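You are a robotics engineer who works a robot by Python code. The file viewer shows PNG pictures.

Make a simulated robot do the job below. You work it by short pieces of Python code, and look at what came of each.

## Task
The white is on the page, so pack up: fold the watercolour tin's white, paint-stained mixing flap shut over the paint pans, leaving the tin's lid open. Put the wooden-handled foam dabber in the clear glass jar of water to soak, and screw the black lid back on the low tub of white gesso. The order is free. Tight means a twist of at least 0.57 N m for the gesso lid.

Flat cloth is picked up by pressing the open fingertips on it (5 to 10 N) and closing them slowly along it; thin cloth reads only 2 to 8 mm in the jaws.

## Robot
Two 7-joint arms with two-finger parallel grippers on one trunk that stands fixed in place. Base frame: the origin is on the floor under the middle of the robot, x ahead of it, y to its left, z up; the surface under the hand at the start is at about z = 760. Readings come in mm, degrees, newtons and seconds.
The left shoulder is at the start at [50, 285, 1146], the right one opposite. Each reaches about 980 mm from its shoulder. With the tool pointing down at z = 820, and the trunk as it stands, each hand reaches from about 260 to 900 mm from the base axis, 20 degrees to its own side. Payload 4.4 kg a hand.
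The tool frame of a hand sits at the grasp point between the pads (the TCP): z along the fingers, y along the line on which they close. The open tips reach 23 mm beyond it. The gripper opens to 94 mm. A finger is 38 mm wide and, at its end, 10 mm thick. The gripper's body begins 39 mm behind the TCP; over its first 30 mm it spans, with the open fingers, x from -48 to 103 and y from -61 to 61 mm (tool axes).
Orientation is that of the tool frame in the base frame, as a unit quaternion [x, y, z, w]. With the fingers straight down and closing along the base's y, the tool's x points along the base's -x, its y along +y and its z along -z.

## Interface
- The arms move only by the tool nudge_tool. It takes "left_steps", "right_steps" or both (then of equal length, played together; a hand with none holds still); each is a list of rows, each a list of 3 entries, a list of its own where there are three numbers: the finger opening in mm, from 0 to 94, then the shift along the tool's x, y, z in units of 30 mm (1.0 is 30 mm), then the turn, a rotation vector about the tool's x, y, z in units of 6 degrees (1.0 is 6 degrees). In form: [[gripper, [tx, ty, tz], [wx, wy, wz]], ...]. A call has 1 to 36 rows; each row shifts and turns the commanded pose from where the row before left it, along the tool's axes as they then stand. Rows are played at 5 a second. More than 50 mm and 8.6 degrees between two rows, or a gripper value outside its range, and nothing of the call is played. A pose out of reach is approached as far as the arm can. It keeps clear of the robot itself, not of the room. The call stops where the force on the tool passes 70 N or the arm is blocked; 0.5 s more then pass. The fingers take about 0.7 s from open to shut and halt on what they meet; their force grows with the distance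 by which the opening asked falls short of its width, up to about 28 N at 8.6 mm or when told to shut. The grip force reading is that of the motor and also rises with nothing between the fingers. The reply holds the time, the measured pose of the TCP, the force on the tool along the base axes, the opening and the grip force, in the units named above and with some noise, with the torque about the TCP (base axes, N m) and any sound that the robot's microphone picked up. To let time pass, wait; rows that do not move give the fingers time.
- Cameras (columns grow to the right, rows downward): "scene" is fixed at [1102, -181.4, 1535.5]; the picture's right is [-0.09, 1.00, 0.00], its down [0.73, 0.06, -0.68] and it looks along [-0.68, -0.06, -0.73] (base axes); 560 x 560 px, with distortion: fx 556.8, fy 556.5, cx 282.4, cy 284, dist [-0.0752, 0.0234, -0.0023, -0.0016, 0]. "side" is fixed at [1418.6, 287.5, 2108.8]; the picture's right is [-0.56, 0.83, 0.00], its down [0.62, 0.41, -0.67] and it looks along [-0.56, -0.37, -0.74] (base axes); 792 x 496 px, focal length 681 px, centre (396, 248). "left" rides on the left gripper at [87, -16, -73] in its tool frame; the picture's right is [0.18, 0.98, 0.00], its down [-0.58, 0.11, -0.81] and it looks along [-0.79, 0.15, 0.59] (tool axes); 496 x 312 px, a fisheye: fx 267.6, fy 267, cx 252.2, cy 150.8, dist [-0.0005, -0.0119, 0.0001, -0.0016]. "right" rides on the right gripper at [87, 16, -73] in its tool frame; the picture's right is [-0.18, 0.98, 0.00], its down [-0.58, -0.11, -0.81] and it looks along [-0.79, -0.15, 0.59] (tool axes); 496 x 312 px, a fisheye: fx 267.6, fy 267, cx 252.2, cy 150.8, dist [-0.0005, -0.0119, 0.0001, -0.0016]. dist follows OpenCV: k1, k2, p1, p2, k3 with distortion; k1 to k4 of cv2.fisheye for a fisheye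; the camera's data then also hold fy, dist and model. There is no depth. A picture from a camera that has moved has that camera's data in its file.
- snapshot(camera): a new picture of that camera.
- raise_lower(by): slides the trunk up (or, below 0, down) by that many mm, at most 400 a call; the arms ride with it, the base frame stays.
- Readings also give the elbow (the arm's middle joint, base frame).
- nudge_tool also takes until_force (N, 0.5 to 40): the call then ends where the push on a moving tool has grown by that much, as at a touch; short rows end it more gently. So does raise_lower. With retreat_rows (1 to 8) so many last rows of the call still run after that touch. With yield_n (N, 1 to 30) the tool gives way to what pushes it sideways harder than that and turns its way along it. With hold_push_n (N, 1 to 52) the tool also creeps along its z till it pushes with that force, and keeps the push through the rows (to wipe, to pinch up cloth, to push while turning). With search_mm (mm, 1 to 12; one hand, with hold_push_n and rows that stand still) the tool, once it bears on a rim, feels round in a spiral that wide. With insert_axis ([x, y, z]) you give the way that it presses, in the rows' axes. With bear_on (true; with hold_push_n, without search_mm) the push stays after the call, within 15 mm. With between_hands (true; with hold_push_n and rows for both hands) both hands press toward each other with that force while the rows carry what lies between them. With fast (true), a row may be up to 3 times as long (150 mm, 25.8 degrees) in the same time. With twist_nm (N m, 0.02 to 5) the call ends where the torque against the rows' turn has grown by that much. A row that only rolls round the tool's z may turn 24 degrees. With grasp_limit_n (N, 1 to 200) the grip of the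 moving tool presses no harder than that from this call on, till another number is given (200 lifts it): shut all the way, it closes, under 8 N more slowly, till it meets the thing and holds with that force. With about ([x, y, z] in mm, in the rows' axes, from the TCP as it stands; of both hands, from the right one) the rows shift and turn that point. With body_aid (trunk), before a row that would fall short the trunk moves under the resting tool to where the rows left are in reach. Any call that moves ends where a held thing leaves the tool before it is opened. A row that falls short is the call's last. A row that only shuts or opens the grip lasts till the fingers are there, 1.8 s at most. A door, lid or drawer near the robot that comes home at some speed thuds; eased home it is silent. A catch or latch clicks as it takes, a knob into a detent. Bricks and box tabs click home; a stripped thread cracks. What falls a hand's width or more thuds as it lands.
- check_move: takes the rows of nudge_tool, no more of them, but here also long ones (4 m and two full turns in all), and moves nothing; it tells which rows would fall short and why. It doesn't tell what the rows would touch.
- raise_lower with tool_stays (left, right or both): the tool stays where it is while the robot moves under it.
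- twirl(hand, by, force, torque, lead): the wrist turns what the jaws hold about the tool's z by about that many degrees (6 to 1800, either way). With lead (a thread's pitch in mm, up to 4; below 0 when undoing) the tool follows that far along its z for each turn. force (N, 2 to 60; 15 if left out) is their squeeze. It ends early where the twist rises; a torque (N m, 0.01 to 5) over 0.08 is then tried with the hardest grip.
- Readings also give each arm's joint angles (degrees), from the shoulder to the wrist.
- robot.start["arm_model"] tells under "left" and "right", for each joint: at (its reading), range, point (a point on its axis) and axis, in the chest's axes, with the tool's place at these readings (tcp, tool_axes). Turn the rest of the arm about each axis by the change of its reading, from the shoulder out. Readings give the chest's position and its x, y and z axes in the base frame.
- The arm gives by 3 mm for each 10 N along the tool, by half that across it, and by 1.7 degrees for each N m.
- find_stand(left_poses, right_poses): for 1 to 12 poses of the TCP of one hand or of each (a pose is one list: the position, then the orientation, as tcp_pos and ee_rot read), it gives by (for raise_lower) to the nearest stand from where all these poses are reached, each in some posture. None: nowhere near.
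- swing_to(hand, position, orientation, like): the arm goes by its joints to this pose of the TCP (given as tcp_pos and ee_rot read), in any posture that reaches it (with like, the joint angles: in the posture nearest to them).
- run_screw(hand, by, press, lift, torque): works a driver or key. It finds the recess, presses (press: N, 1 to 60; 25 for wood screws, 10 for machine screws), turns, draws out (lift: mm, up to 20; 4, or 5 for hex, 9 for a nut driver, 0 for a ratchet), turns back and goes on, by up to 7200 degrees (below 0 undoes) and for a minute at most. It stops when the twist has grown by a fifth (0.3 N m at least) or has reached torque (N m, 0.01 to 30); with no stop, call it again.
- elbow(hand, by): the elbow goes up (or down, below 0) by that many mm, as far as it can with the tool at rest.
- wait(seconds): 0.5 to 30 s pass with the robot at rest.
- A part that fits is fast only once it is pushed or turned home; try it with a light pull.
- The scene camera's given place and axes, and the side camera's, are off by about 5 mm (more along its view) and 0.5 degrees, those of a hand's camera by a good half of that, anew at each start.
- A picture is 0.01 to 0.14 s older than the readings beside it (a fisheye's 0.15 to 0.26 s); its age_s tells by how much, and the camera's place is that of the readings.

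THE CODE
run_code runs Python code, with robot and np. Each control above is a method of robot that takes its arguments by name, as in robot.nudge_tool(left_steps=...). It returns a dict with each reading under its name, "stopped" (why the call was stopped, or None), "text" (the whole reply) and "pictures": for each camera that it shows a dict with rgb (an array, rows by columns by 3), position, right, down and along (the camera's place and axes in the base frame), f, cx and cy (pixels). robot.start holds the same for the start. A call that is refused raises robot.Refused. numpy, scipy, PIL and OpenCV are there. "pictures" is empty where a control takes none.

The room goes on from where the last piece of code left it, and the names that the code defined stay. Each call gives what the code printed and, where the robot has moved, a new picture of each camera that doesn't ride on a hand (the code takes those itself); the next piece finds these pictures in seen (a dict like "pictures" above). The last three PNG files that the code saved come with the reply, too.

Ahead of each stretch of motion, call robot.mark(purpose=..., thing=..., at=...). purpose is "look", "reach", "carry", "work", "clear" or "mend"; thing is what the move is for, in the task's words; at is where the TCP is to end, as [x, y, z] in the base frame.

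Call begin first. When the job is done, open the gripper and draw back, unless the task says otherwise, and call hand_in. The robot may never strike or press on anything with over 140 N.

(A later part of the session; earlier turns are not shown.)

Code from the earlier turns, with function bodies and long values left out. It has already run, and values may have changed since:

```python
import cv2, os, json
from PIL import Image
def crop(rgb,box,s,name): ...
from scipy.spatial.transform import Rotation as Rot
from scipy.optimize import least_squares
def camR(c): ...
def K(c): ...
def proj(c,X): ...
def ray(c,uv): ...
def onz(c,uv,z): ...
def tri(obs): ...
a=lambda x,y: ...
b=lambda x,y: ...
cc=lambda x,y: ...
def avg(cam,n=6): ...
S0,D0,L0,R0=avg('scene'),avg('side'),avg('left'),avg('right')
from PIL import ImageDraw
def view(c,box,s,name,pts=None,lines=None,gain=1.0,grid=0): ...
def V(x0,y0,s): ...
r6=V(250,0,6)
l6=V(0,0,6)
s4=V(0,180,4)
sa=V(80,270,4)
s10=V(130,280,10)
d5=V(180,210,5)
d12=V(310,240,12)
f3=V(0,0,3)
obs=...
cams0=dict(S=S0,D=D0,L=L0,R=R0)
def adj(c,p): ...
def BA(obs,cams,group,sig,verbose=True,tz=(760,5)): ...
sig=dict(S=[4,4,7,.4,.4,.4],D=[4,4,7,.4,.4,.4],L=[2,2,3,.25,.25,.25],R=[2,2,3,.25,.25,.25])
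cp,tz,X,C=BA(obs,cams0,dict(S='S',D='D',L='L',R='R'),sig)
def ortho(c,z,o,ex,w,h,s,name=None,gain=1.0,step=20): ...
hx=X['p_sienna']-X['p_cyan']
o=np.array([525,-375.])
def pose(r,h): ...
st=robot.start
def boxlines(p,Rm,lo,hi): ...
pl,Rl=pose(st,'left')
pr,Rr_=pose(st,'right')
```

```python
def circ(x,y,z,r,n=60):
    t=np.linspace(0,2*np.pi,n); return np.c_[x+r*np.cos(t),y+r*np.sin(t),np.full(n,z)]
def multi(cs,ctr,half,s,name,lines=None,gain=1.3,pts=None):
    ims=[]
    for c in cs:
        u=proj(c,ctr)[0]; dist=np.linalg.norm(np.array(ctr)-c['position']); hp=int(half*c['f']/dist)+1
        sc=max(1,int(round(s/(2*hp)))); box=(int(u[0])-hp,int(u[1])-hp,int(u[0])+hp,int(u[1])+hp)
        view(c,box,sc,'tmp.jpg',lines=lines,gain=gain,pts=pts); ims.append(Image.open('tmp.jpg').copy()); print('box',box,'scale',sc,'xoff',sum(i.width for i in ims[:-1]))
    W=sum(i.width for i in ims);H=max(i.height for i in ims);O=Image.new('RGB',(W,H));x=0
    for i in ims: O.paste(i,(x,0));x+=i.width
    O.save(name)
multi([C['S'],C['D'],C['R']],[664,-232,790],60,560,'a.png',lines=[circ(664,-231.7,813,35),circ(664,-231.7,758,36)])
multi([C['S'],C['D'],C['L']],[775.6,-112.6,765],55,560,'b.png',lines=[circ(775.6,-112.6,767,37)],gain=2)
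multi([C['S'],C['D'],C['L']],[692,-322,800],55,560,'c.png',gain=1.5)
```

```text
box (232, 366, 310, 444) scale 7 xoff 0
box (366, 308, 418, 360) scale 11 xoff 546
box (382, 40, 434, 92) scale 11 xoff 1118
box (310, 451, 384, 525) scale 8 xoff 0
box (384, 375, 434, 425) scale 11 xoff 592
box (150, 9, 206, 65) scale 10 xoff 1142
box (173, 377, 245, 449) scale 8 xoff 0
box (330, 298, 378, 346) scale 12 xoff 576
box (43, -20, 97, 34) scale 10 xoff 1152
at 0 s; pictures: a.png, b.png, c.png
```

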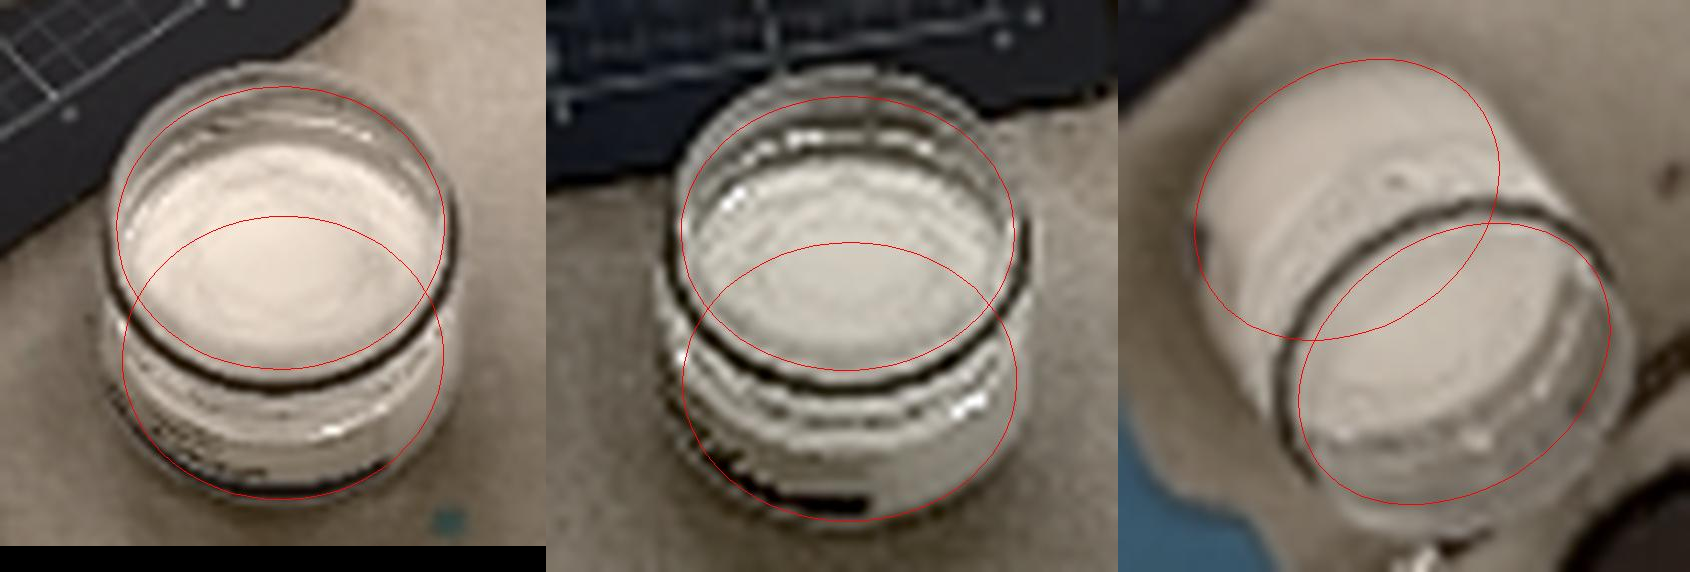

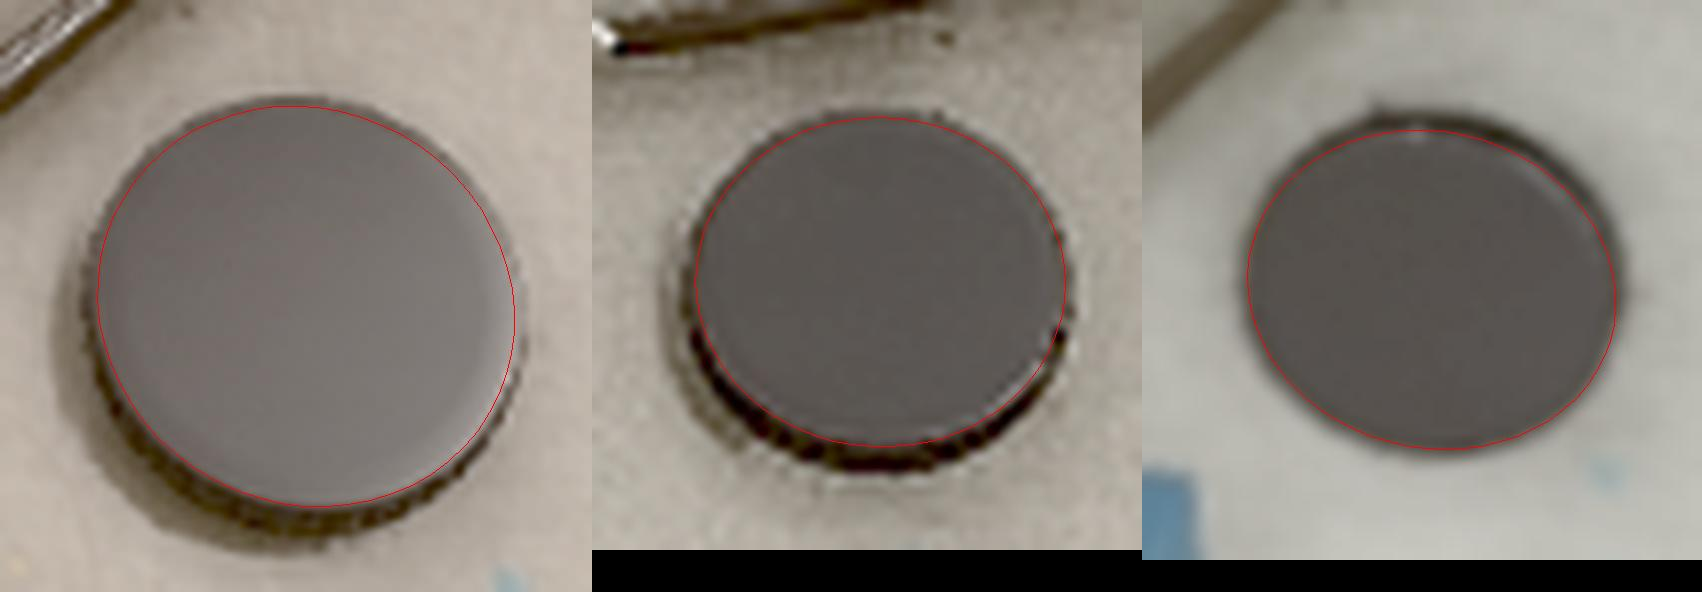

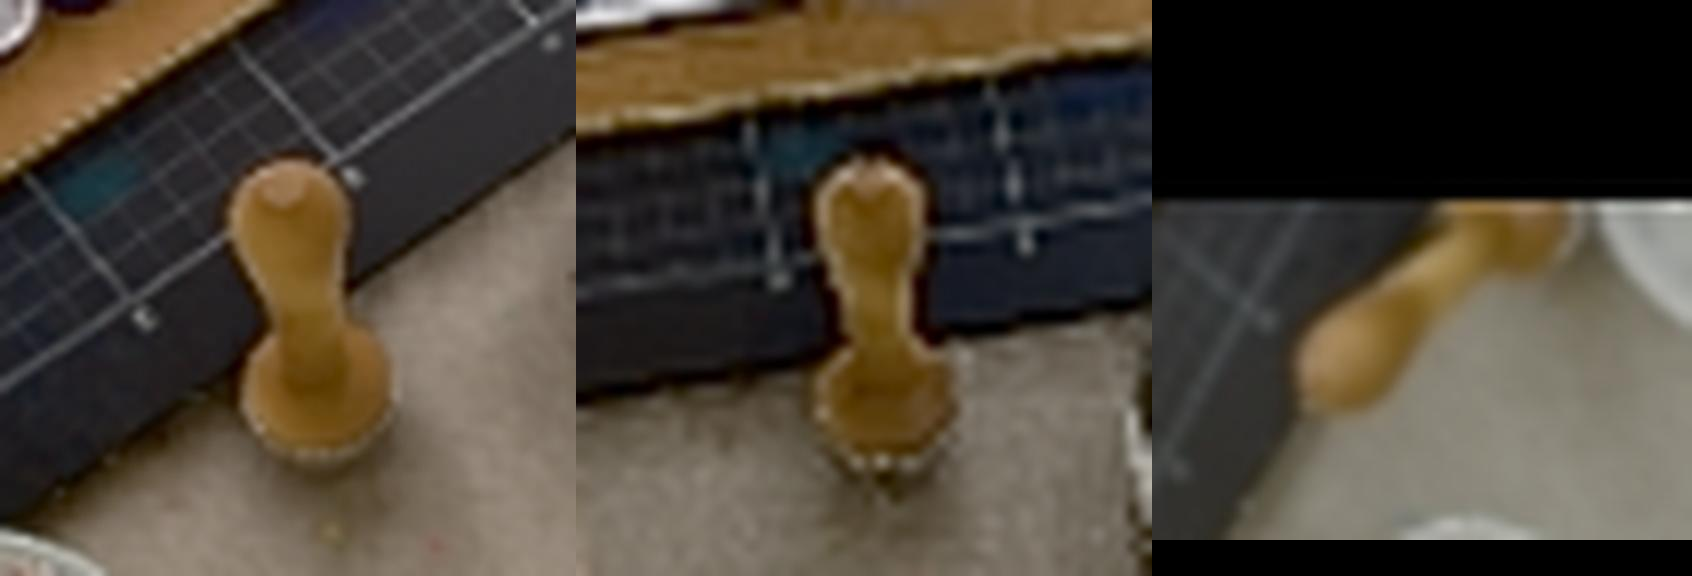

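```python
th_=np.radians(45.3); EX=np.array([np.cos(th_),np.sin(th_),0]); EY=np.array([-np.sin(th_),np.cos(th_),0]); EZ=np.array([0,0,1.]); O=np.array([525,-375,0.])
def T2B(u,v,z): return O+u*EX+v*EY+z*EZ
def B2T(p): p=np.array(p)-O; return np.array([p@EX,p@EY,p[2]])
for n,ob in {'sprayback':[('S',s4(383,636)),('D',d5(635,212)),('R',r6(345,722))],'bluetip':[('S',s4(833,1230)),('D',d5(703,702))],'greentip':[('S',s4(438,1495)),('D',d5(402,732))],'cup':[('S',sa(778,1075)),('D',d5(843,955))]}.items():
    x,e=tri([(C[k],u) for k,u in ob]); print(n,x,B2T(x),e)
for n in ['spraydot','jarrim','tubrim','lid','dabtop','bookc2']: print(n,B2T(X[n]))
print('spray body',B2T(onz(C['S'],s4(365,840),795)),B2T(onz(C['R'],r6(200,480),795)))
print('book edge',B2T(onz(C['S'],s10(620,110),768.5)),B2T(onz(C['D'],d12(965,60),768.5)))
for z in (1150,1250,1350): print('shelf edge if z',z,B2T(onz(C['D'],(186,200),z)))
multi([C['S'],C['D'],C['L']],[808,-353,815],75,560,'a.png',lines=[circ(808.6,-352.6,856,31),circ(808.6,-352.6,856,36),circ(808.6,-352.6,758,38)])
def Rdown(yaw): return Rot.from_euler('z',yaw,degrees=True).as_matrix()@np.diag([-1.,1,-1])
def Rflap(t): return Rot.from_rotvec(-EX*np.radians(t)).as_matrix()@Rdown(45.3)
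print(np.round(Rflap(42),2).tolist(), Rflap(42)[:,2]@EY)
def q(Rm): return Rot.from_matrix(Rm).as_quat().tolist()
print(robot.find_stand(right_poses=[list(T2B(0,50,800))+q(Rflap(42)),[692,-322,850]+q(Rdown(45)),[808,-353,960]+q(Rdown(45)),[808,-353,850]+q(Rdown(45)),[775.6,-112.6,782]+q(Rdown(120)),[664,-232,828]+q(Rdown(180))])['text'])
```

```text
sprayback [ 658.8 -477.6  921.8] [  21.2 -167.3  921.8] [array([-0.3, -0.2]), array([-0.3, -0. ]), array([ 0.5, -0.3])]
bluetip [ 852.9 -285.3  917.7] [ 294.4 -170.   917.7] [array([-0. ,  0.1]), array([ 0. , -0.1])]
greentip [ 938.4 -373.2  929.4] [ 292.  -292.6  929.4] [array([ 0.4, -0.4]), array([-0.3,  0.1])]
cup [ 868.5 -208.9  808.5] [ 359.7 -127.3  808.5] [array([-0.2,  0.7]), array([ 0.3, -0.3])]
spraydot [ -14.6 -222.   904.2]
jarrim [ 215.4 -185.8  855.8]
tubrim [199.7   2.  812.9]
lid [362.8   6.4 765. ]
dabtop [156.4 -80.8 839.9]
bookc2 [  75.4 -249.   768.5]
spray body [  -0.6 -197.6  795. ] [   4.4 -197.9  795. ]
book edge [-95.7  52.5 768.5] [-99.3  53.7 768.5]
shelf edge if z 1150 [  38.4 -389.9 1150. ]
shelf edge if z 1250 [ 149.3 -366.8 1250. ]
shelf edge if z 1350 [ 260.2 -343.7 1350. ]
box (118, 428, 224, 534) scale 5 xoff 0
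box (279, 314, 345, 380) scale 8 xoff 530
box (32, 27, 98, 93) scale 8 xoff 1058
[[-0.7, -0.53, 0.48], [-0.71, 0.52, -0.47], [-0.0, -0.67, -0.74]] -0.6691306063588581
by: -100.0
at 0 s; pictures: scene, side, a.png
```

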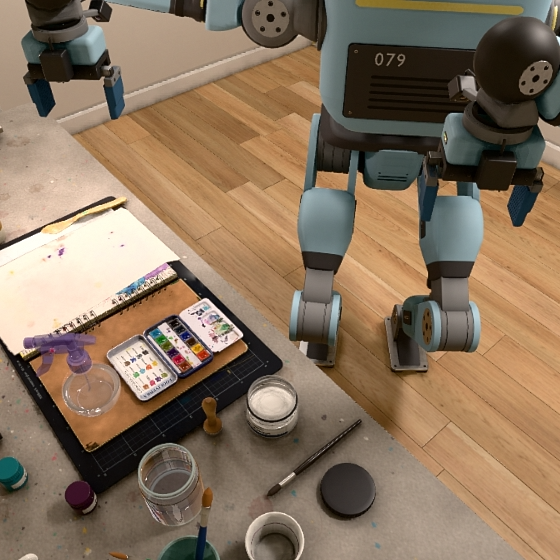

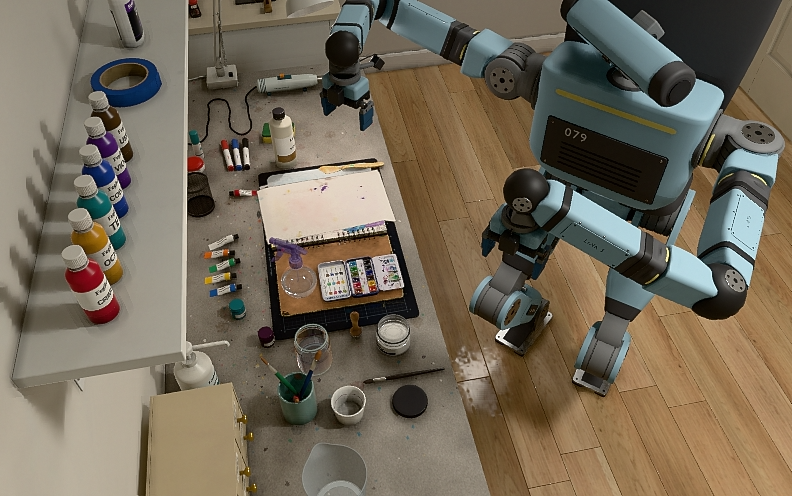

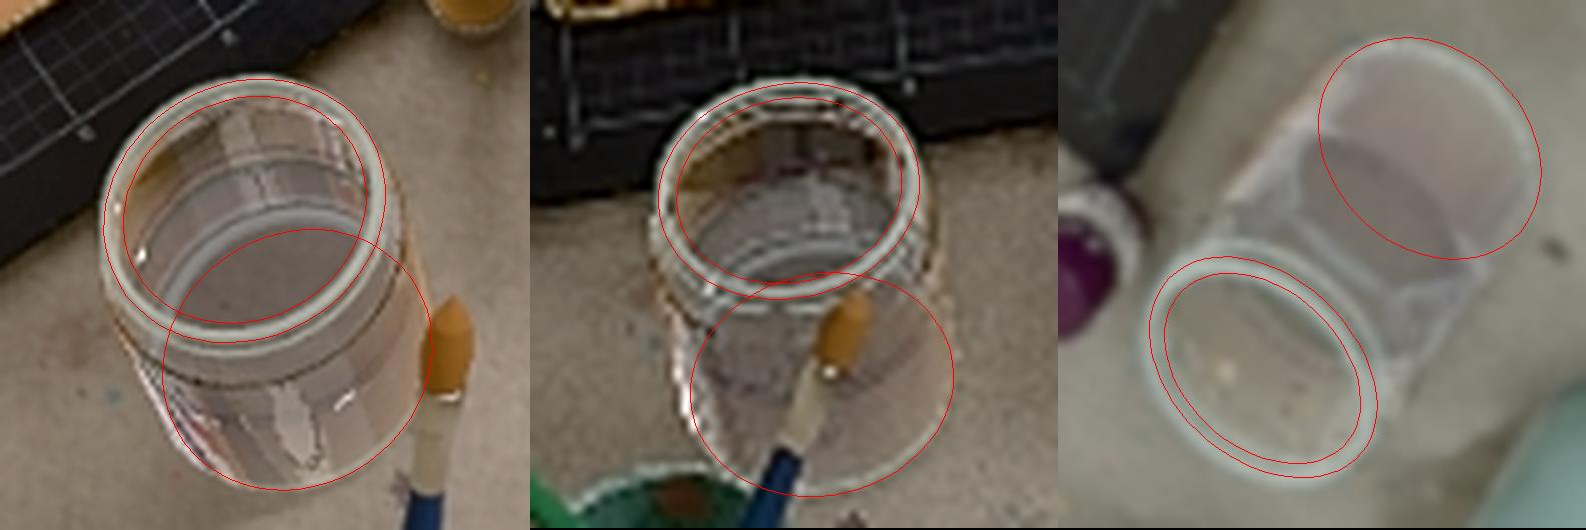

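```python
from scipy.spatial.transform import Slerp
tests={'flap':list(T2B(0,50,800))+q(Rflap(42)),'dab':[692,-322,850]+q(Rdown(45)),'jarhi':[808,-353,960]+q(Rdown(45)),'jarlo':[808,-353,850]+q(Rdown(45)),'lid':[775.6,-112.6,782]+q(Rdown(120)),'lid180':[775.6,-112.6,782]+q(Rdown(180)),'lid45':[775.6,-112.6,782]+q(Rdown(45)),'tub':[664,-232,828]+q(Rdown(180))}
for k,v in tests.items(): print(k,robot.find_stand(right_poses=[v])['text'])
cmd={'right':[*pose(st,'right')],'left':[*pose(st,'left')]}
def rows_from(p0,R0,poses):
    rows=[];p,Rm=np.array(p0,float),R0
    for (p1,R1,g) in poses:
        t=Rm.T@(np.array(p1)-p)/30; w=np.degrees(Rot.from_matrix(Rm.T@R1).as_rotvec())/6
        rows.append([float(g),[float(x) for x in t],[float(x) for x in w]]); p,Rm=np.array(p1,float),R1
    return rows
hi=(np.array([808,-353,960.]),Rdown(45),60)
rows=rows_from(*cmd['right'],[(T2B(0,70,830),Rflap(42),60),(T2B(0,-30,830),Rflap(42),60),([692,-322,920],Rdown(45),60),([692,-322,850],Rdown(45),60),([692,-322,960],Rdown(45),60),hi,([808,-353,850],Rdown(45),60),hi,([775.6,-112.6,900],Rdown(120),60),([775.6,-112.6,782],Rdown(120),60),([664,-232,850],Rdown(180),60)])
print(robot.check_move(right_steps=rows)['text'])
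```

```text
flap by: 0.0
dab by: 0.0
jarhi by: 0.0
jarlo by: -100.0
lid by: -200.0
lid180 by: -200.0
lid45 by: -200.0
tub by: 0.0
right hand would fall short: row 1, 3, 4, 5, 6, 7, 8, 9, 10, 11 (row 1: joint 1, 2 at its end (1 is at the shoulder); short by 11.0 mm and 2.0 degrees; another posture of the arm reaches the last pose; with body_aid the robot looks for a place from which the rows are in reach)
at 0 s; pictures: scene, side
```

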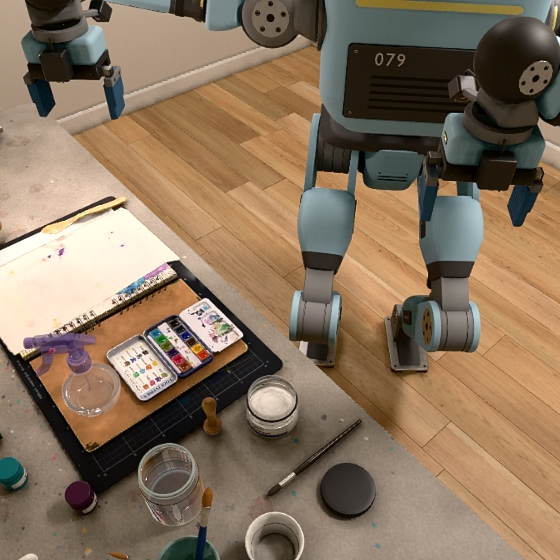

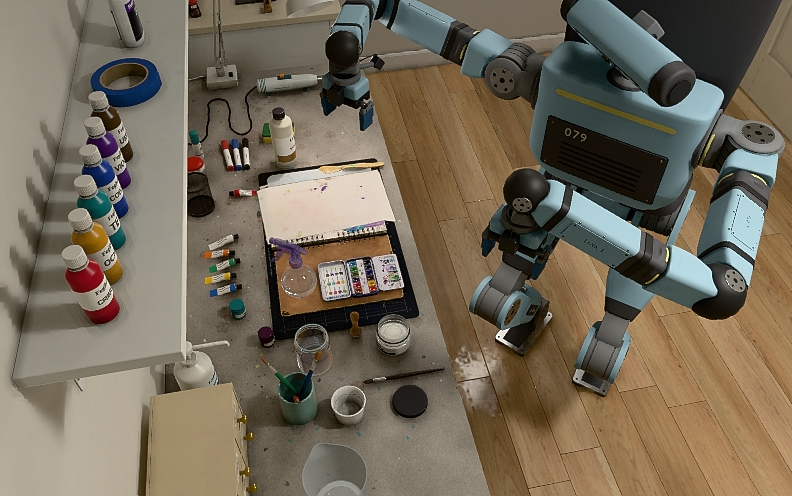

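```python
AM=robot.start['arm_model']
def FK(h,qd,chest=1145.,full=False):
    m=AM[h];Rm=np.eye(3);t=np.zeros(3);P=[]
    for i in range(7):
        ax=np.array(m['axis'][i]);ax=ax/np.linalg.norm(ax);p=np.array(m['point'][i]);P.append(Rm@p+t)
        Ri=Rot.from_rotvec(ax*np.radians(qd[i]-m['at'][i])).as_matrix()
        t=t+Rm@(p-Ri@p);Rm=Rm@Ri
    off=np.array([0,1.1,chest]);p=Rm@np.array(m['tcp'])+t+off;Rt=Rm@np.array(m['tool_axes']).T
    return (p,Rt,np.array(P)+off) if full else (p,Rt)
def IK(h,p,Rm,q0,chest=1145.,w=0.02):
    lo,hi=np.array(AM[h]['range']).T
    def f(x):
        a,b=FK(h,x,chest); return np.r_[a-p,3*np.degrees(Rot.from_matrix(b@Rm.T).as_rotvec()),w*(x-q0)]
    s=least_squares(f,np.clip(q0,lo+.1,hi-.1),bounds=(lo,hi)); return s.x,np.linalg.norm(s.fun[:6])
q0=np.array(st['right_joint angles'])
way=[(T2B(0,70,830),Rflap(42)),(T2B(0,50,800),Rflap(42)),(T2B(0,-30,830),Rflap(42)),([692,-322,850],Rdown(45)),([808,-353,960],Rdown(45)),([808,-353,850],Rdown(45)),([775.6,-112.6,782],Rdown(120)),([664,-232,830],Rdown(180))]
for ch in (1145,1045,945):
    print('chest',ch);qq=q0.copy();p0,R0_=FK('right',qq,ch)
    for p1,R1 in way:
        sl=Slerp([0,1],Rot.from_matrix([R0_,R1]))
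        for s in np.linspace(0,1,6)[1:]: qq,e=IK('right',p0+(np.array(p1)-p0)*s,sl(s).as_matrix(),qq,ch)
        p0,R0_=np.array(p1,float),R1; print(np.array(p1),qq,round(e,1),'elbow',FK('right',qq,ch,True)[2][3])
```

```text
chest 1145
[ 475.2 -325.8  830. ] [-66.  147.   26.3 128.   44.6 -71.9  62.8] 9.0 elbow [ 383.4 -505.2 1273.8]
[ 489.5 -339.8  800. ] [-66.  147.   22.2 124.7  42.  -64.6  63.1] 21.7 elbow [ 383.  -506.3 1273. ]
[ 546.3 -396.1  830. ] [-63.4 145.4  20.3 116.9  44.7 -61.6  55.1] 0.0 elbow [ 370.8 -516.8 1285. ]
[ 692 -322  850] [-66.  147.   32.7  87.6 117.9 -44.1 -10.9] 35.4 elbow [ 384.  -503.6 1275.3]
[ 808 -353  960] [-66.  147.   42.1  70.2 122.1 -55.7 -22.8] 57.0 elbow [ 384.4 -501.4 1277.7]
[ 808 -353  850] [-66.  147.   31.2  77.9 124.2 -37.7 -21.6] 98.7 elbow [ 383.9 -504.  1274.9]
[ 775.6 -112.6  782. ] [-66.  147.   39.2  97.1 106.2 -25.7 -69. ] 209.0 elbow [ 384.3 -502.1 1276.9]
[ 664 -232  830] [ -66.   147.    36.6   97.5  108.7  -38.6 -131.7] 67.3 elbow [ 384.2 -502.7 1276.2]
chest 1045
[ 475.2 -325.8  830. ] [-53.3 144.1  29.2 133.3  55.2 -75.1  54.5] 0.0 elbow [ 338.  -522.2 1237.5]
[ 489.5 -339.8  800. ] [-57.1 143.7  27.4 129.9  51.2 -73.2  54.9] 0.0 elbow [ 348.4 -524.9 1217.1]
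[ 546.3 -396.1  830. ] [-50.9 138.7  23.8 122.3  53.9 -65.8  41.9] 0.0 elbow [ 310.5 -555.2 1232.9]
[ 692 -322  850] [-66.  145.4  45.2  82.3 116.  -64.5 -11.1] 0.0 elbow [ 379.  -510.4 1176.1]
[ 808 -353  960] [-66.  147.   54.1  63.4 117.7 -72.  -23.3] 37.8 elbow [ 384.6 -499.1 1181.1]
[ 808 -353  850] [-66.  147.   41.   70.9 122.4 -54.  -22.7] 59.8 elbow [ 384.4 -501.7 1177.4]
[ 775.6 -112.6  782. ] [-66.  147.   47.1  93.8 108.4 -35.2 -70.6] 161.2 elbow [ 384.6 -500.4 1179.1]
[ 664 -232  830] [ -66.   147.    47.8   92.7  110.9  -57.5 -133. ] 22.9 elbow [ 384.6 -500.3 1179.2]
chest 945
[ 475.2 -325.8  830. ] [-38.  141.7  31.  135.2  68.8 -75.   43. ] 0.0 elbow [ 270.3 -536.3 1199. ]
[ 489.5 -339.8  800. ] [-41.9 141.1  28.7 133.   63.8 -73.2  44.1] 0.0 elbow [ 285.6 -540.  1181. ]
[ 546.3 -396.1  830. ] [-37.7 136.3  25.2 124.   65.7 -68.3  30. ] 0.0 elbow [ 253.4 -568.2 1178.7]
[ 692 -322  850] [-59.3 144.2  49.1  81.7 118.5 -74.1 -12.1] 0.0 elbow [ 357.1 -517.3 1112.3]
[ 808 -353  960] [-66.  147.   67.8  57.7 111.  -85.5 -23.5] 35.6 elbow [ 384.  -497.2 1085.4]
[ 808 -353  850] [-66.  147.   52.8  64.  118.3 -70.5 -23.3] 38.9 elbow [ 384.6 -499.3 1080.7]
[ 775.6 -112.6  782. ] [-66.  147.   56.5  89.9 109.5 -46.9 -71.7] 128.5 elbow [ 384.5 -498.7 1081.8]
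[ 664 -232  830] [ -65.5  146.6   59.7   88.   111.5  -75.5 -133.6] 0.0 elbow [ 381.9 -500.8 1085. ]
at 0 s; pictures: none, as the robot has not moved
```

```python
for ch in (1145,1045,945):
    print('chest',ch);qq=np.array([20,45,-20,115,90,-80,0.])
    for p1,R1 in way:
        qq,e=IK('right',np.array(p1,float),R1,qq,ch); P_=FK('right',qq,ch,True)[2]
        print(np.array(p1),qq,round(e,1),'elbow',P_[3],'reach',round(np.linalg.norm(P_[5]-P_[1])))
```

```text
chest 1145
[ 475.2 -325.8  830. ] [  28.6   49.4  -52.6  127.3   10.3 -107.7    6.3] 0.0 elbow [ 197.2 -592.2  900. ] reach 400
[ 489.5 -339.8  800. ] [  27.2   50.1  -53.2  123.     9.2 -102.3    6.6] 0.0 elbow [ 189.6 -595.7  899.9] reach 427
[ 546.3 -396.1  830. ] [ 31.5  53.7 -48.5 116.9  16.  -96.3   0.2] 0.0 elbow [ 197.7 -613.4  929.6] reach 464
[ 692 -322  850] [  48.6   29.7  -37.6   79.4   48.4 -106.4  -18.5] 0.0 elbow [ 338.7 -481.7  911.9] reach 657
[ 808 -353  960] [  69.9   21.5  -39.9   49.5   46.7 -106.2  -32. ] 0.0 elbow [ 426.7 -425.8 1023.6] reach 762
[ 808 -353  850] [ 63.6  20.2 -41.1  45.1  45.2 -96.4 -33.8] 0.0 elbow [ 413.8 -416.6  981.3] reach 773
[ 775.6 -112.6  782. ] [ 61.8   5.3 -55.1  45.3  48.4 -90.1 -88.9] 0.0 elbow [ 425.2 -306.2  956.6] reach 772
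[ 664 -232  830] [  56.7   31.9  -59.8   84.3   61.   -97.  -136.9] 0.0 elbow [ 361.1 -491.2  952.6] reach 635
chest 1045
[ 475.2 -325.8  830. ] [  48.7   54.4  -60.7  133.3   27.4 -115.    11.9] 0.0 elbow [ 250.5 -615.4  881.7] reach 363
[ 489.5 -339.8  800. ] [  46.6   55.9  -62.1  129.9   24.8 -109.4   11.5] 0.0 elbow [ 238.  -621.8  879.8] reach 384
[ 546.3 -396.1  830. ] [  50.3   59.9  -58.1  122.3   29.9 -102.1    3.3] 0.0 elbow [ 230.4 -638.6  909.1] reach 431
[ 692 -322  850] [  60.9   35.2  -46.7   82.3   61.6 -109.8  -12. ] 0.0 elbow [ 363.9 -513.8  885.7] reach 644
[ 808 -353  960] [  81.    23.8  -50.2   48.1   58.1 -109.8  -29.3] 0.0 elbow [ 437.7 -439.2  996.4] reach 765
[ 808 -353  850] [  72.6   24.5  -51.1   49.3   56.9 -101.8  -29.2] 0.0 elbow [ 424.6 -444.   940.9] reach 762
[ 775.6 -112.6  782. ] [ 70.2   9.7 -62.6  52.8  60.  -95.9 -83.3] 0.0 elbow [ 445.5 -337.2  912.7] reach 752
[ 664 -232  830] [  67.8   34.6  -64.1   87.9   71.  -101.5 -132.8] 0.0 elbow [ 382.7 -507.6  918.4] reach 618
chest 945
[ 475.2 -325.8  830. ] [  79.8   58.3  -77.8  135.2   49.4 -115.    19.8] 0.0 elbow [ 284.2 -631.   907.3] reach 350
[ 489.5 -339.8  800. ] [  77.3   60.1  -80.2  133.    45.1 -110.3   18.5] 0.0 elbow [ 271.9 -638.   898.5] reach 364
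[ 546.3 -396.1  830. ] [  80.4   64.   -78.   124.    46.6 -103.2    7.2] 0.0 elbow [ 249.5 -652.8  915.3] reach 421
[ 692 -322  850] [  80.6   40.6  -65.5   81.7   79.9 -106.9   -6.9] 0.0 elbow [ 377.8 -543.1  899. ] reach 647
[ 808 -353  960] [  96.    24.   -69.    41.3   75.6 -109.5  -29.2] 0.0 elbow [ 438.4 -437.6  993.2] reach 782
[ 808 -353  850] [  87.    27.5  -69.5   48.5   75.1 -102.3  -26.1] 0.0 elbow [ 430.9 -461.3  931.7] reach 764
[ 775.6 -112.6  782. ] [ 83.   12.7 -75.   55.1  76.7 -97.  -79.3] 0.0 elbow [ 461.6 -357.2  899.9] reach 746
[ 664 -232  830] [  83.1   36.6  -73.3   88.    83.9 -102.3 -130. ] 0.0 elbow [ 396.9 -518.7  908.7] reach 618
at 0 s; pictures: none, as the robot has not moved
```

```python
TH=42; Rf=Rflap(TH); W=60
def tcp_for_corner(u,v,z,Rm=Rf,w=W): return T2B(u,v,z)-Rm@np.array([0,w/2,23.])
pre=tcp_for_corner(0,85,815); print(pre,B2T(pre))
qt,e=IK('right',pre,Rf,np.array([15,60,-35,122,20,-95,10.])); print(qt,e,FK('right',qt,1145,True)[2][3])
for s in np.linspace(0,1,9):
    p,Rm=FK('right',q0+(qt-q0)*s); print(p,B2T(p+Rm@np.array([0,57,23])))
```

```text
[ 469.5 -320.1  852.2] [  0.   78.1 852.2]
[  26.5   47.   -47.7  129.6    9.1 -111.7    2.4] 0.005576407994580486 [ 194.7 -580.8  884.9]
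[ 411.2 -525.3 1151.2] [-146.4   15.4 1128.1]
[ 417.6 -544.7 1089.2] [-159.1   -2.7 1061.4]
[ 424.1 -549.2 1030. ] [-162.3   -9.9  997.6]
[ 431.6 -539.2  976.1] [-155.7   -7.6  939.5]
[ 440.4 -515.8  929.8] [-139.2    2.5  889.2]
[ 450.1 -480.2  893.2] [-113.6   19.4  848.7]
[ 459.4 -434.3  867.5] [-80.5  42.3 819.3]
[ 466.6 -380.1  853.7] [-41.8  70.9 801.9]
[ 469.5 -320.1  852.2] [ -0.  105.1 796.9]
at 0 s; pictures: none, as the robot has not moved
```

```python
qt,e=IK('right',pre,Rf,np.array([35,75,-65,128,25,-100,15.])); print(qt,e,FK('right',qt,1145,True)[2][3])
zs=[B2T((lambda p,Rm:p+Rm@np.array([0,57,23]))(*FK('right',q0+(qt-q0)*s))) for s in np.linspace(0,1,9)]
print(np.array(zs))
assert e<0.5 and min(z[2] for z in zs)>792
robot.mark(purpose='reach',thing="the tin's mixing flap",at=pre.tolist())
r=robot.swing_to(hand='right',position=pre.tolist(),orientation=q(Rf),like=qt.tolist()); print(r['text'])
cmd['right']=[pre.copy(),Rf.copy()]
R1=avg('right',4); view(adj(R1,cp['R']),(0,0,496,312),3,'a.png',gain=1.2,lines=[np.array([T2B(-57,-4,780.5),T2B(-57,59,780.5),T2B(57,59,780.5),T2B(57,-4,780.5)])])
```

```text
[  42.7   53.7  -66.8  129.6   19.  -108.6   15.8] 0.0036203043659043025 [ 234.5 -611.5  956.9]
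[[-146.4   15.4 1128.1]
 [-158.7   -1.2 1063. ]
 [-160.8   -6.7 1000.4]
 [-152.3   -2.9  943.4]
 [-134.1    8.3  894.1]
 [-107.6   25.6  854.3]
 [ -74.9   47.8  824.8]
 [ -38.2   74.4  805.8]
 [  -0.   105.1  796.9]]
t: 2.8
left_tcp_pos: [590.4, -4.3, 1146.6]
left_ee_rot: [-0.001, 1.0, 0.0, 0.0]
left_wrist_force: [0.2, 0.2, -0.5]
left_torque: [-0.01, -0.01, 0.01]
left_opening: 93.8
left_finger_force: 0.1
left_joint angles: [88.1, 9.6, -64.2, 84.5, 85.3, -115.1, 73.5]
left_elbow: [466.1, 336.5, 1140.5]
right_tcp_pos: [470.2, -319.1, 851.5]
right_ee_rot: [-0.358, 0.862, -0.332, 0.137]
right_wrist_force: [-0.4, 0.1, -0.6]
right_torque: [0.02, -0.02, 0.02]
right_opening: 94.2
right_finger_force: 0.0
right_joint angles: [41.1, 52.9, -65.2, 129.4, 17.8, -109.2, 14.8]
right_elbow: [231.9, -609.7, 950.9]
trunk travel left (down, up): [-225.0, 338.0]
chest position: [1.7, -0.1, 1146.5]
chest axes: [[1.0, 0.0001, 0.0001], [-0.0001, 1.0, 0.0], [-0.0001, 0.0, 1.0]]
at 3 s; pictures: scene, side, a.png
```

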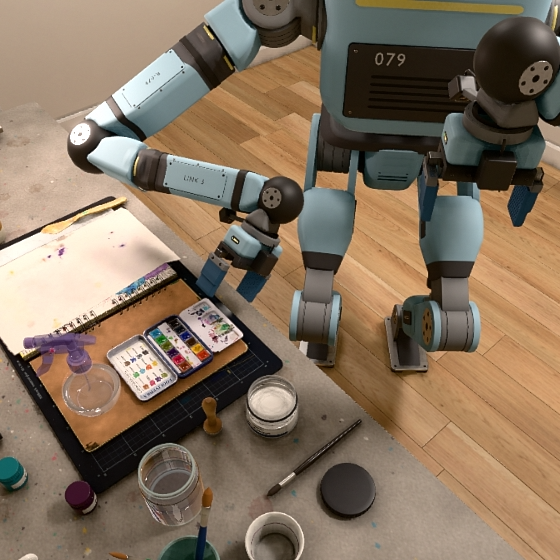

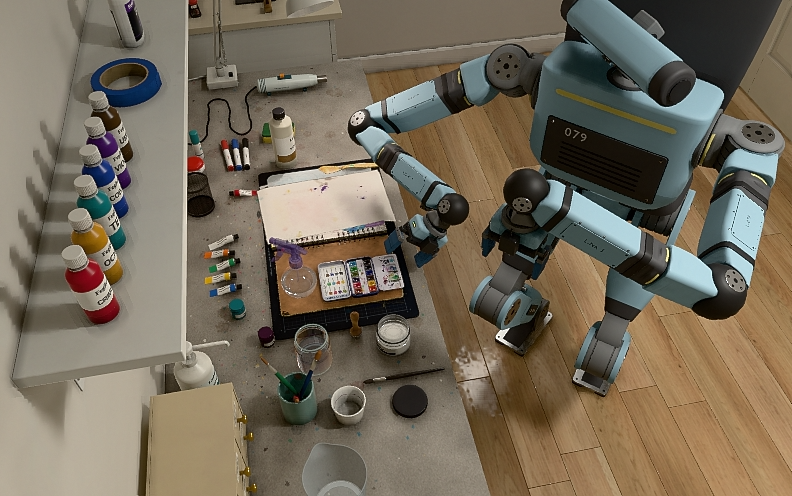

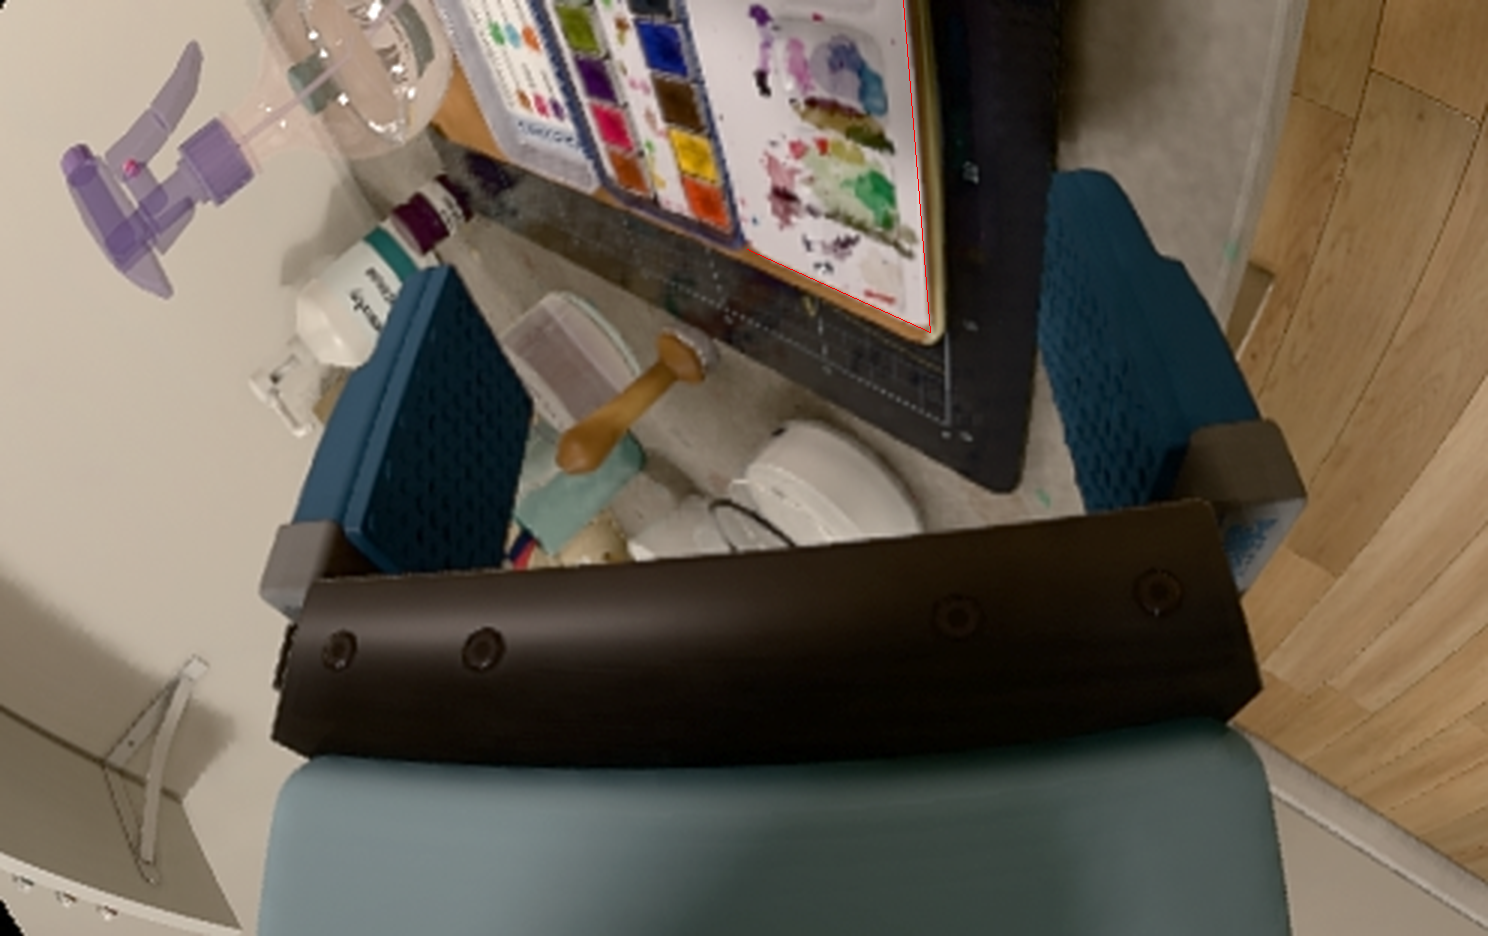

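```python
R1a=adj(R1,cp['R']); p1,Rm1=pose(r,'right')
tips=np.array([p1+Rm1@np.array([x,y,23]) for x in (-19,19) for y in (-47,47)])
view(R1a,(140,0,380,190),6,'a.png',gain=1.3,pts=np.r_[tips,[X[k] for k in ['p_yellow','p_sienna','p_blue','f_maroon','f_dot','f_black','m_gold','t_spot9','dabtop','sw_olive','sw_brown','sw_green','sw_yel']]])
view(R1a,(250,0,370,130),10,'b.png',gain=1.6)
```

```text
at 3 s; pictures: a.png, b.png
```

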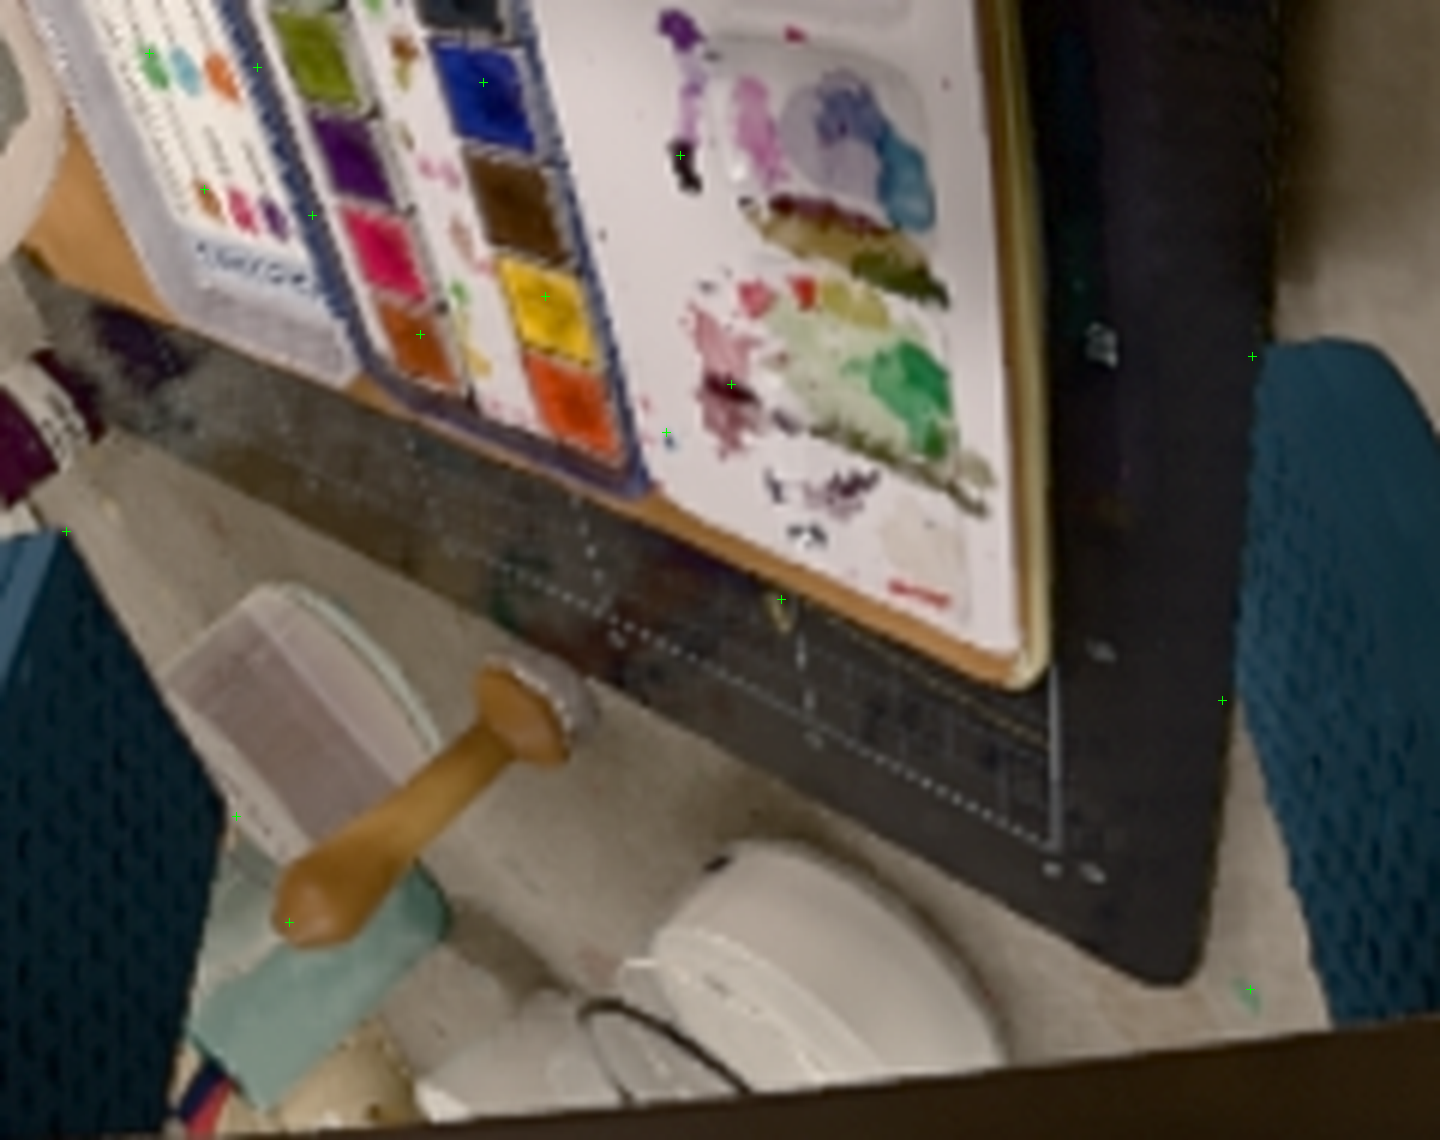

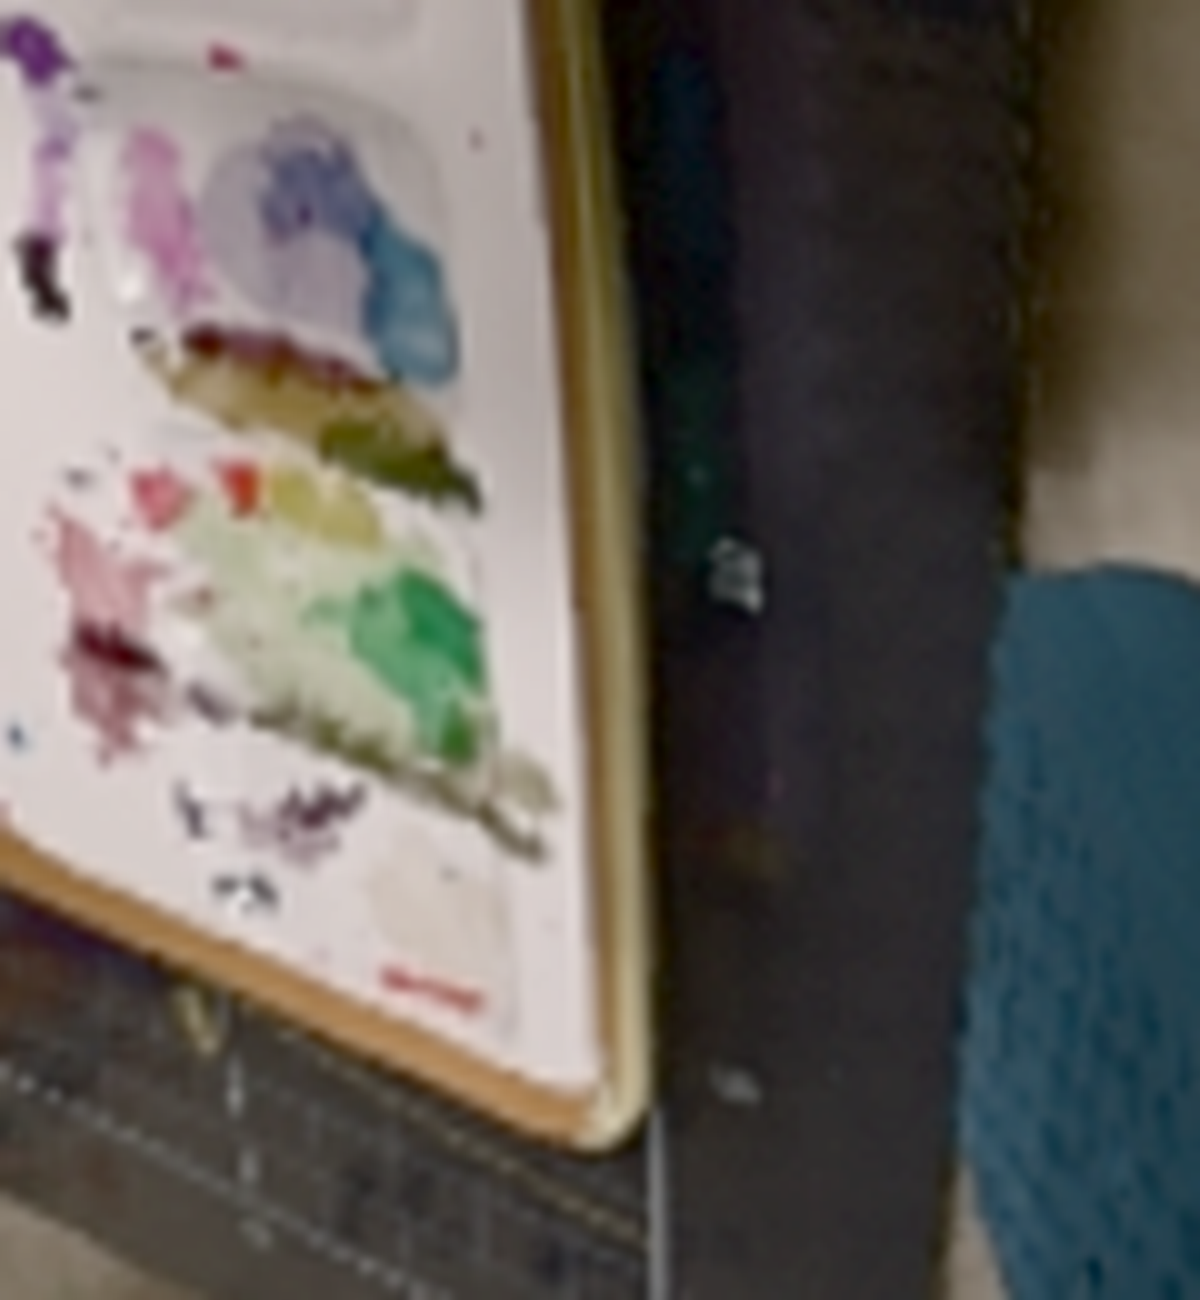

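```python
v6=V(140,0,6); v10=V(250,0,10)
add={'p_yellow':v6(549,311),'p_sienna':v6(420,345),'p_blue':v6(485,94),'f_maroon':v6(728,390),'f_dot':v6(669,441),'f_black':v6(685,168),'m_gold':v6(777,612),'t_spot9':v6(1246,995),'dabtop':v6(290,927),'sw_brown':v6(208,201),'sw_green':v6(153,65),'spraydot':f3(131,168),'f_B':v6(1018,648)}
for k,u in add.items(): obs[k]['R1']=u
obs['f_purple']=dict(S=s10(692,385),D=d12(876,305),R1=v6(679,28))
obs['m_20']=dict(S=s10(1193,634),D=d12(1156,642),R1=v6(1101,651))
obs['m_corner']=dict(S=sa(735,380),R=r6(905,146),R1=v6(1055,843))
cams0['R1']=R1; grp=dict(S='S',D='D',L='L',R='R',R1='R')
cp,tz,X,C=BA(obs,cams0,grp,sig,verbose=False)
print(tz,{g:np.round(v,2).tolist() for g,v in cp.items()})
for n in list(add)+['f_purple','m_20','m_corner','bookc2','lid','tubrim','jarrim']: print(n,X[n],B2T(X[n]),{k:round(float(np.linalg.norm(proj(C[k],X[n])[0]-u)),1) for k,u in obs[n].items()})
# edges: intersect the edge line seen from two cameras
def edge(o1,o2):
    out=[]
    for (k,u) in (o1,o2):
        c=C[k]; a_=B2T(c['position']); d_=ray(c,u); out.append((a_[1:],np.array([d_@EY,d_[2]])))
    (a1,d1),(a2,d2)=out; t=np.linalg.solve(np.c_[d1,-d2],a2-a1); return a1+d1*t[0]
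print('flap edge',edge(('S',s10(960,365)),('R1',v10(572,520))))
print('book top edge',edge(('S',s10(620,105)),('R1',v10(615,520))))
print('cam',B2T(C['R1']['position']))
for z in (779,780,781,782): print(z,'flap edge',B2T(onz(C['R1'],v10(572,520),z)),B2T(onz(C['R1'],v10(527,20),z)),B2T(onz(C['R1'],v10(600,1050),z)),'hinge',B2T(onz(C['R1'],v6(590,250),z)),B2T(onz(C['S'],s10(660,545),z)))
for z in (762.5,765,768): print(z,'book',B2T(onz(C['R1'],v10(615,520),z)),B2T(onz(C['R1'],v10(645,520),z)))
```

```text
757.4162483516587 {'D': [0.81, 0.58, -1.58, 0.02, 0.19, -0.26], 'L': [0.52, 1.73, -1.6, 0.23, -0.18, -0.1], 'R': [1.85, -0.74, -2.42, 0.08, 0.07, 0.11], 'S': [-0.45, 2.48, -2.87, 0.02, -0.45, -0.01]}
p_yellow [ 558.8 -367.5  777.6] [ 29.1 -18.7 777.6] {'S': 0.3, 'D': 0.2, 'R': 0.2, 'R1': 0.2}
p_sienna [ 596.8 -381.1  777.4] [ 46.2 -55.4 777.4] {'S': 0.3, 'D': 0.4, 'R': 0.2, 'R1': 0.1}
p_blue [ 534.1 -392.4  777.6] [ -6.  -18.7 777.6] {'S': 0.2, 'D': 0.1, 'R': 0.2, 'R1': 0.1}
f_maroon [ 535.5 -341.7  778.9] [ 31.1  16.  778.9] {'S': 0.4, 'D': 0.1, 'R': 0.3, 'R1': 0.3}
f_dot [ 553.8 -341.9  779.8] [ 43.7   2.8 779.8] {'S': 0.2, 'D': 0.3, 'R': 0.1, 'R1': 0.0}
f_black [ 510.5 -364.8  779.8] [ -2.9  17.4 779.8] {'S': 0.2, 'D': 0.2, 'R': 0.1, 'R1': 0.1}
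m_gold [ 590.3 -309.8  763. ] [ 92.3  -0.6 763. ] {'S': 0.4, 'D': 0.2, 'R': 0.6, 'R1': 0.2}
t_spot9 [ 558.  -215.6  757.4] [136.5  88.7 757.4] {'S': 0.1, 'D': 0.1, 'R': 0.2, 'R1': 0.1}
dabtop [ 693.6 -319.3  839.7] [158.2 -80.6 839.7] {'S': 0.2, 'D': 1.0, 'L': 0.5, 'R1': 0.1}
sw_brown [ 637.1 -437.6  770.6] [  34.3 -123.7  770.6] {'S': 0.1, 'D': 0.3, 'R': 0.3, 'R1': 0.3}
sw_green [ 615.7 -459.3  770.3] [   3.8 -123.8  770.3] {'S': 0.0, 'D': 0.1, 'R': 0.4, 'R1': 0.2}
spraydot [ 673.2 -540.5  904.2] [ -13.4 -221.7  904.2] {'S': 0.3, 'D': 0.4, 'R': 0.3, 'R1': 0.2}
f_B [ 525.1 -293.5  776.7] [ 58.   57.3 776.7] {'S': 0.4, 'D': 0.4, 'R': 1.1, 'R1': 0.3}
f_purple [ 495.3 -375.7  779.2] [-21.4  20.6 779.2] {'S': 0.1, 'D': 0.3, 'R1': 0.1}
m_20 [ 529.1 -283.6  762.7] [ 67.9  61.4 762.7] {'S': 0.2, 'D': 0.3, 'R1': 0.1}
m_corner [ 571.6 -253.6  761.1] [119.   52.2 761.1] {'S': 0.2, 'R': 1.0, 'R1': 0.3}
bookc2 [ 756.1 -495.6  768. ] [  76.9 -249.1  768. ] {'S': 0.1, 'D': 0.3, 'L': 0.3}
lid [ 777.2 -110.9  764.5] [365.1   6.5 764.5] {'S': 0.3, 'D': 0.4, 'L': 0.0, 'R': 0.2}
tubrim [ 665.2 -230.1  812.4] [201.6   2.3 812.4] {'S': 0.2, 'D': 0.4, 'R': 0.1}
jarrim [ 809.8 -351.5  855.6] [ 217.  -185.9  855.6] {'S': 0.1, 'D': 0.3, 'L': 0.2}
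flap edge [ 59.6 779. ]
book top edge [ 54.2 766.6]
cam [-88.5 142.1 894.5]
779 flap edge [  4.7  59.5 779. ] [-29.4  59.4 779. ] [ 51.5  59.4 779. ] hinge [ 14.6  -4.4 779. ] [  4.2  -3.9 779. ]
780 flap edge [  3.9  60.2 780. ] [-30.   60.1 780. ] [ 50.3  60.1 780. ] hinge [ 13.7  -3.1 780. ] [  4.9  -4.2 780. ]
781 flap edge [  3.1  61.  781. ] [-30.5  60.8 781. ] [ 49.1  60.9 781. ] hinge [ 12.8  -1.9 781. ] [  5.6  -4.6 781. ]
782 flap edge [  2.3  61.7 782. ] [-31.   61.5 782. ] [ 47.9  61.6 782. ] hinge [ 11.9  -0.6 782. ] [  6.3  -5.  782. ]
762.5 book [ 16.8  51.4 762.5] [ 15.9  54.  762.5]
765 book [ 14.8  53.2 765. ] [ 13.9  55.6 765. ]
768 book [ 12.4  55.2 768. ] [ 11.5  57.6 768. ]
at 3 s; pictures: none, as the robot has not moved
```

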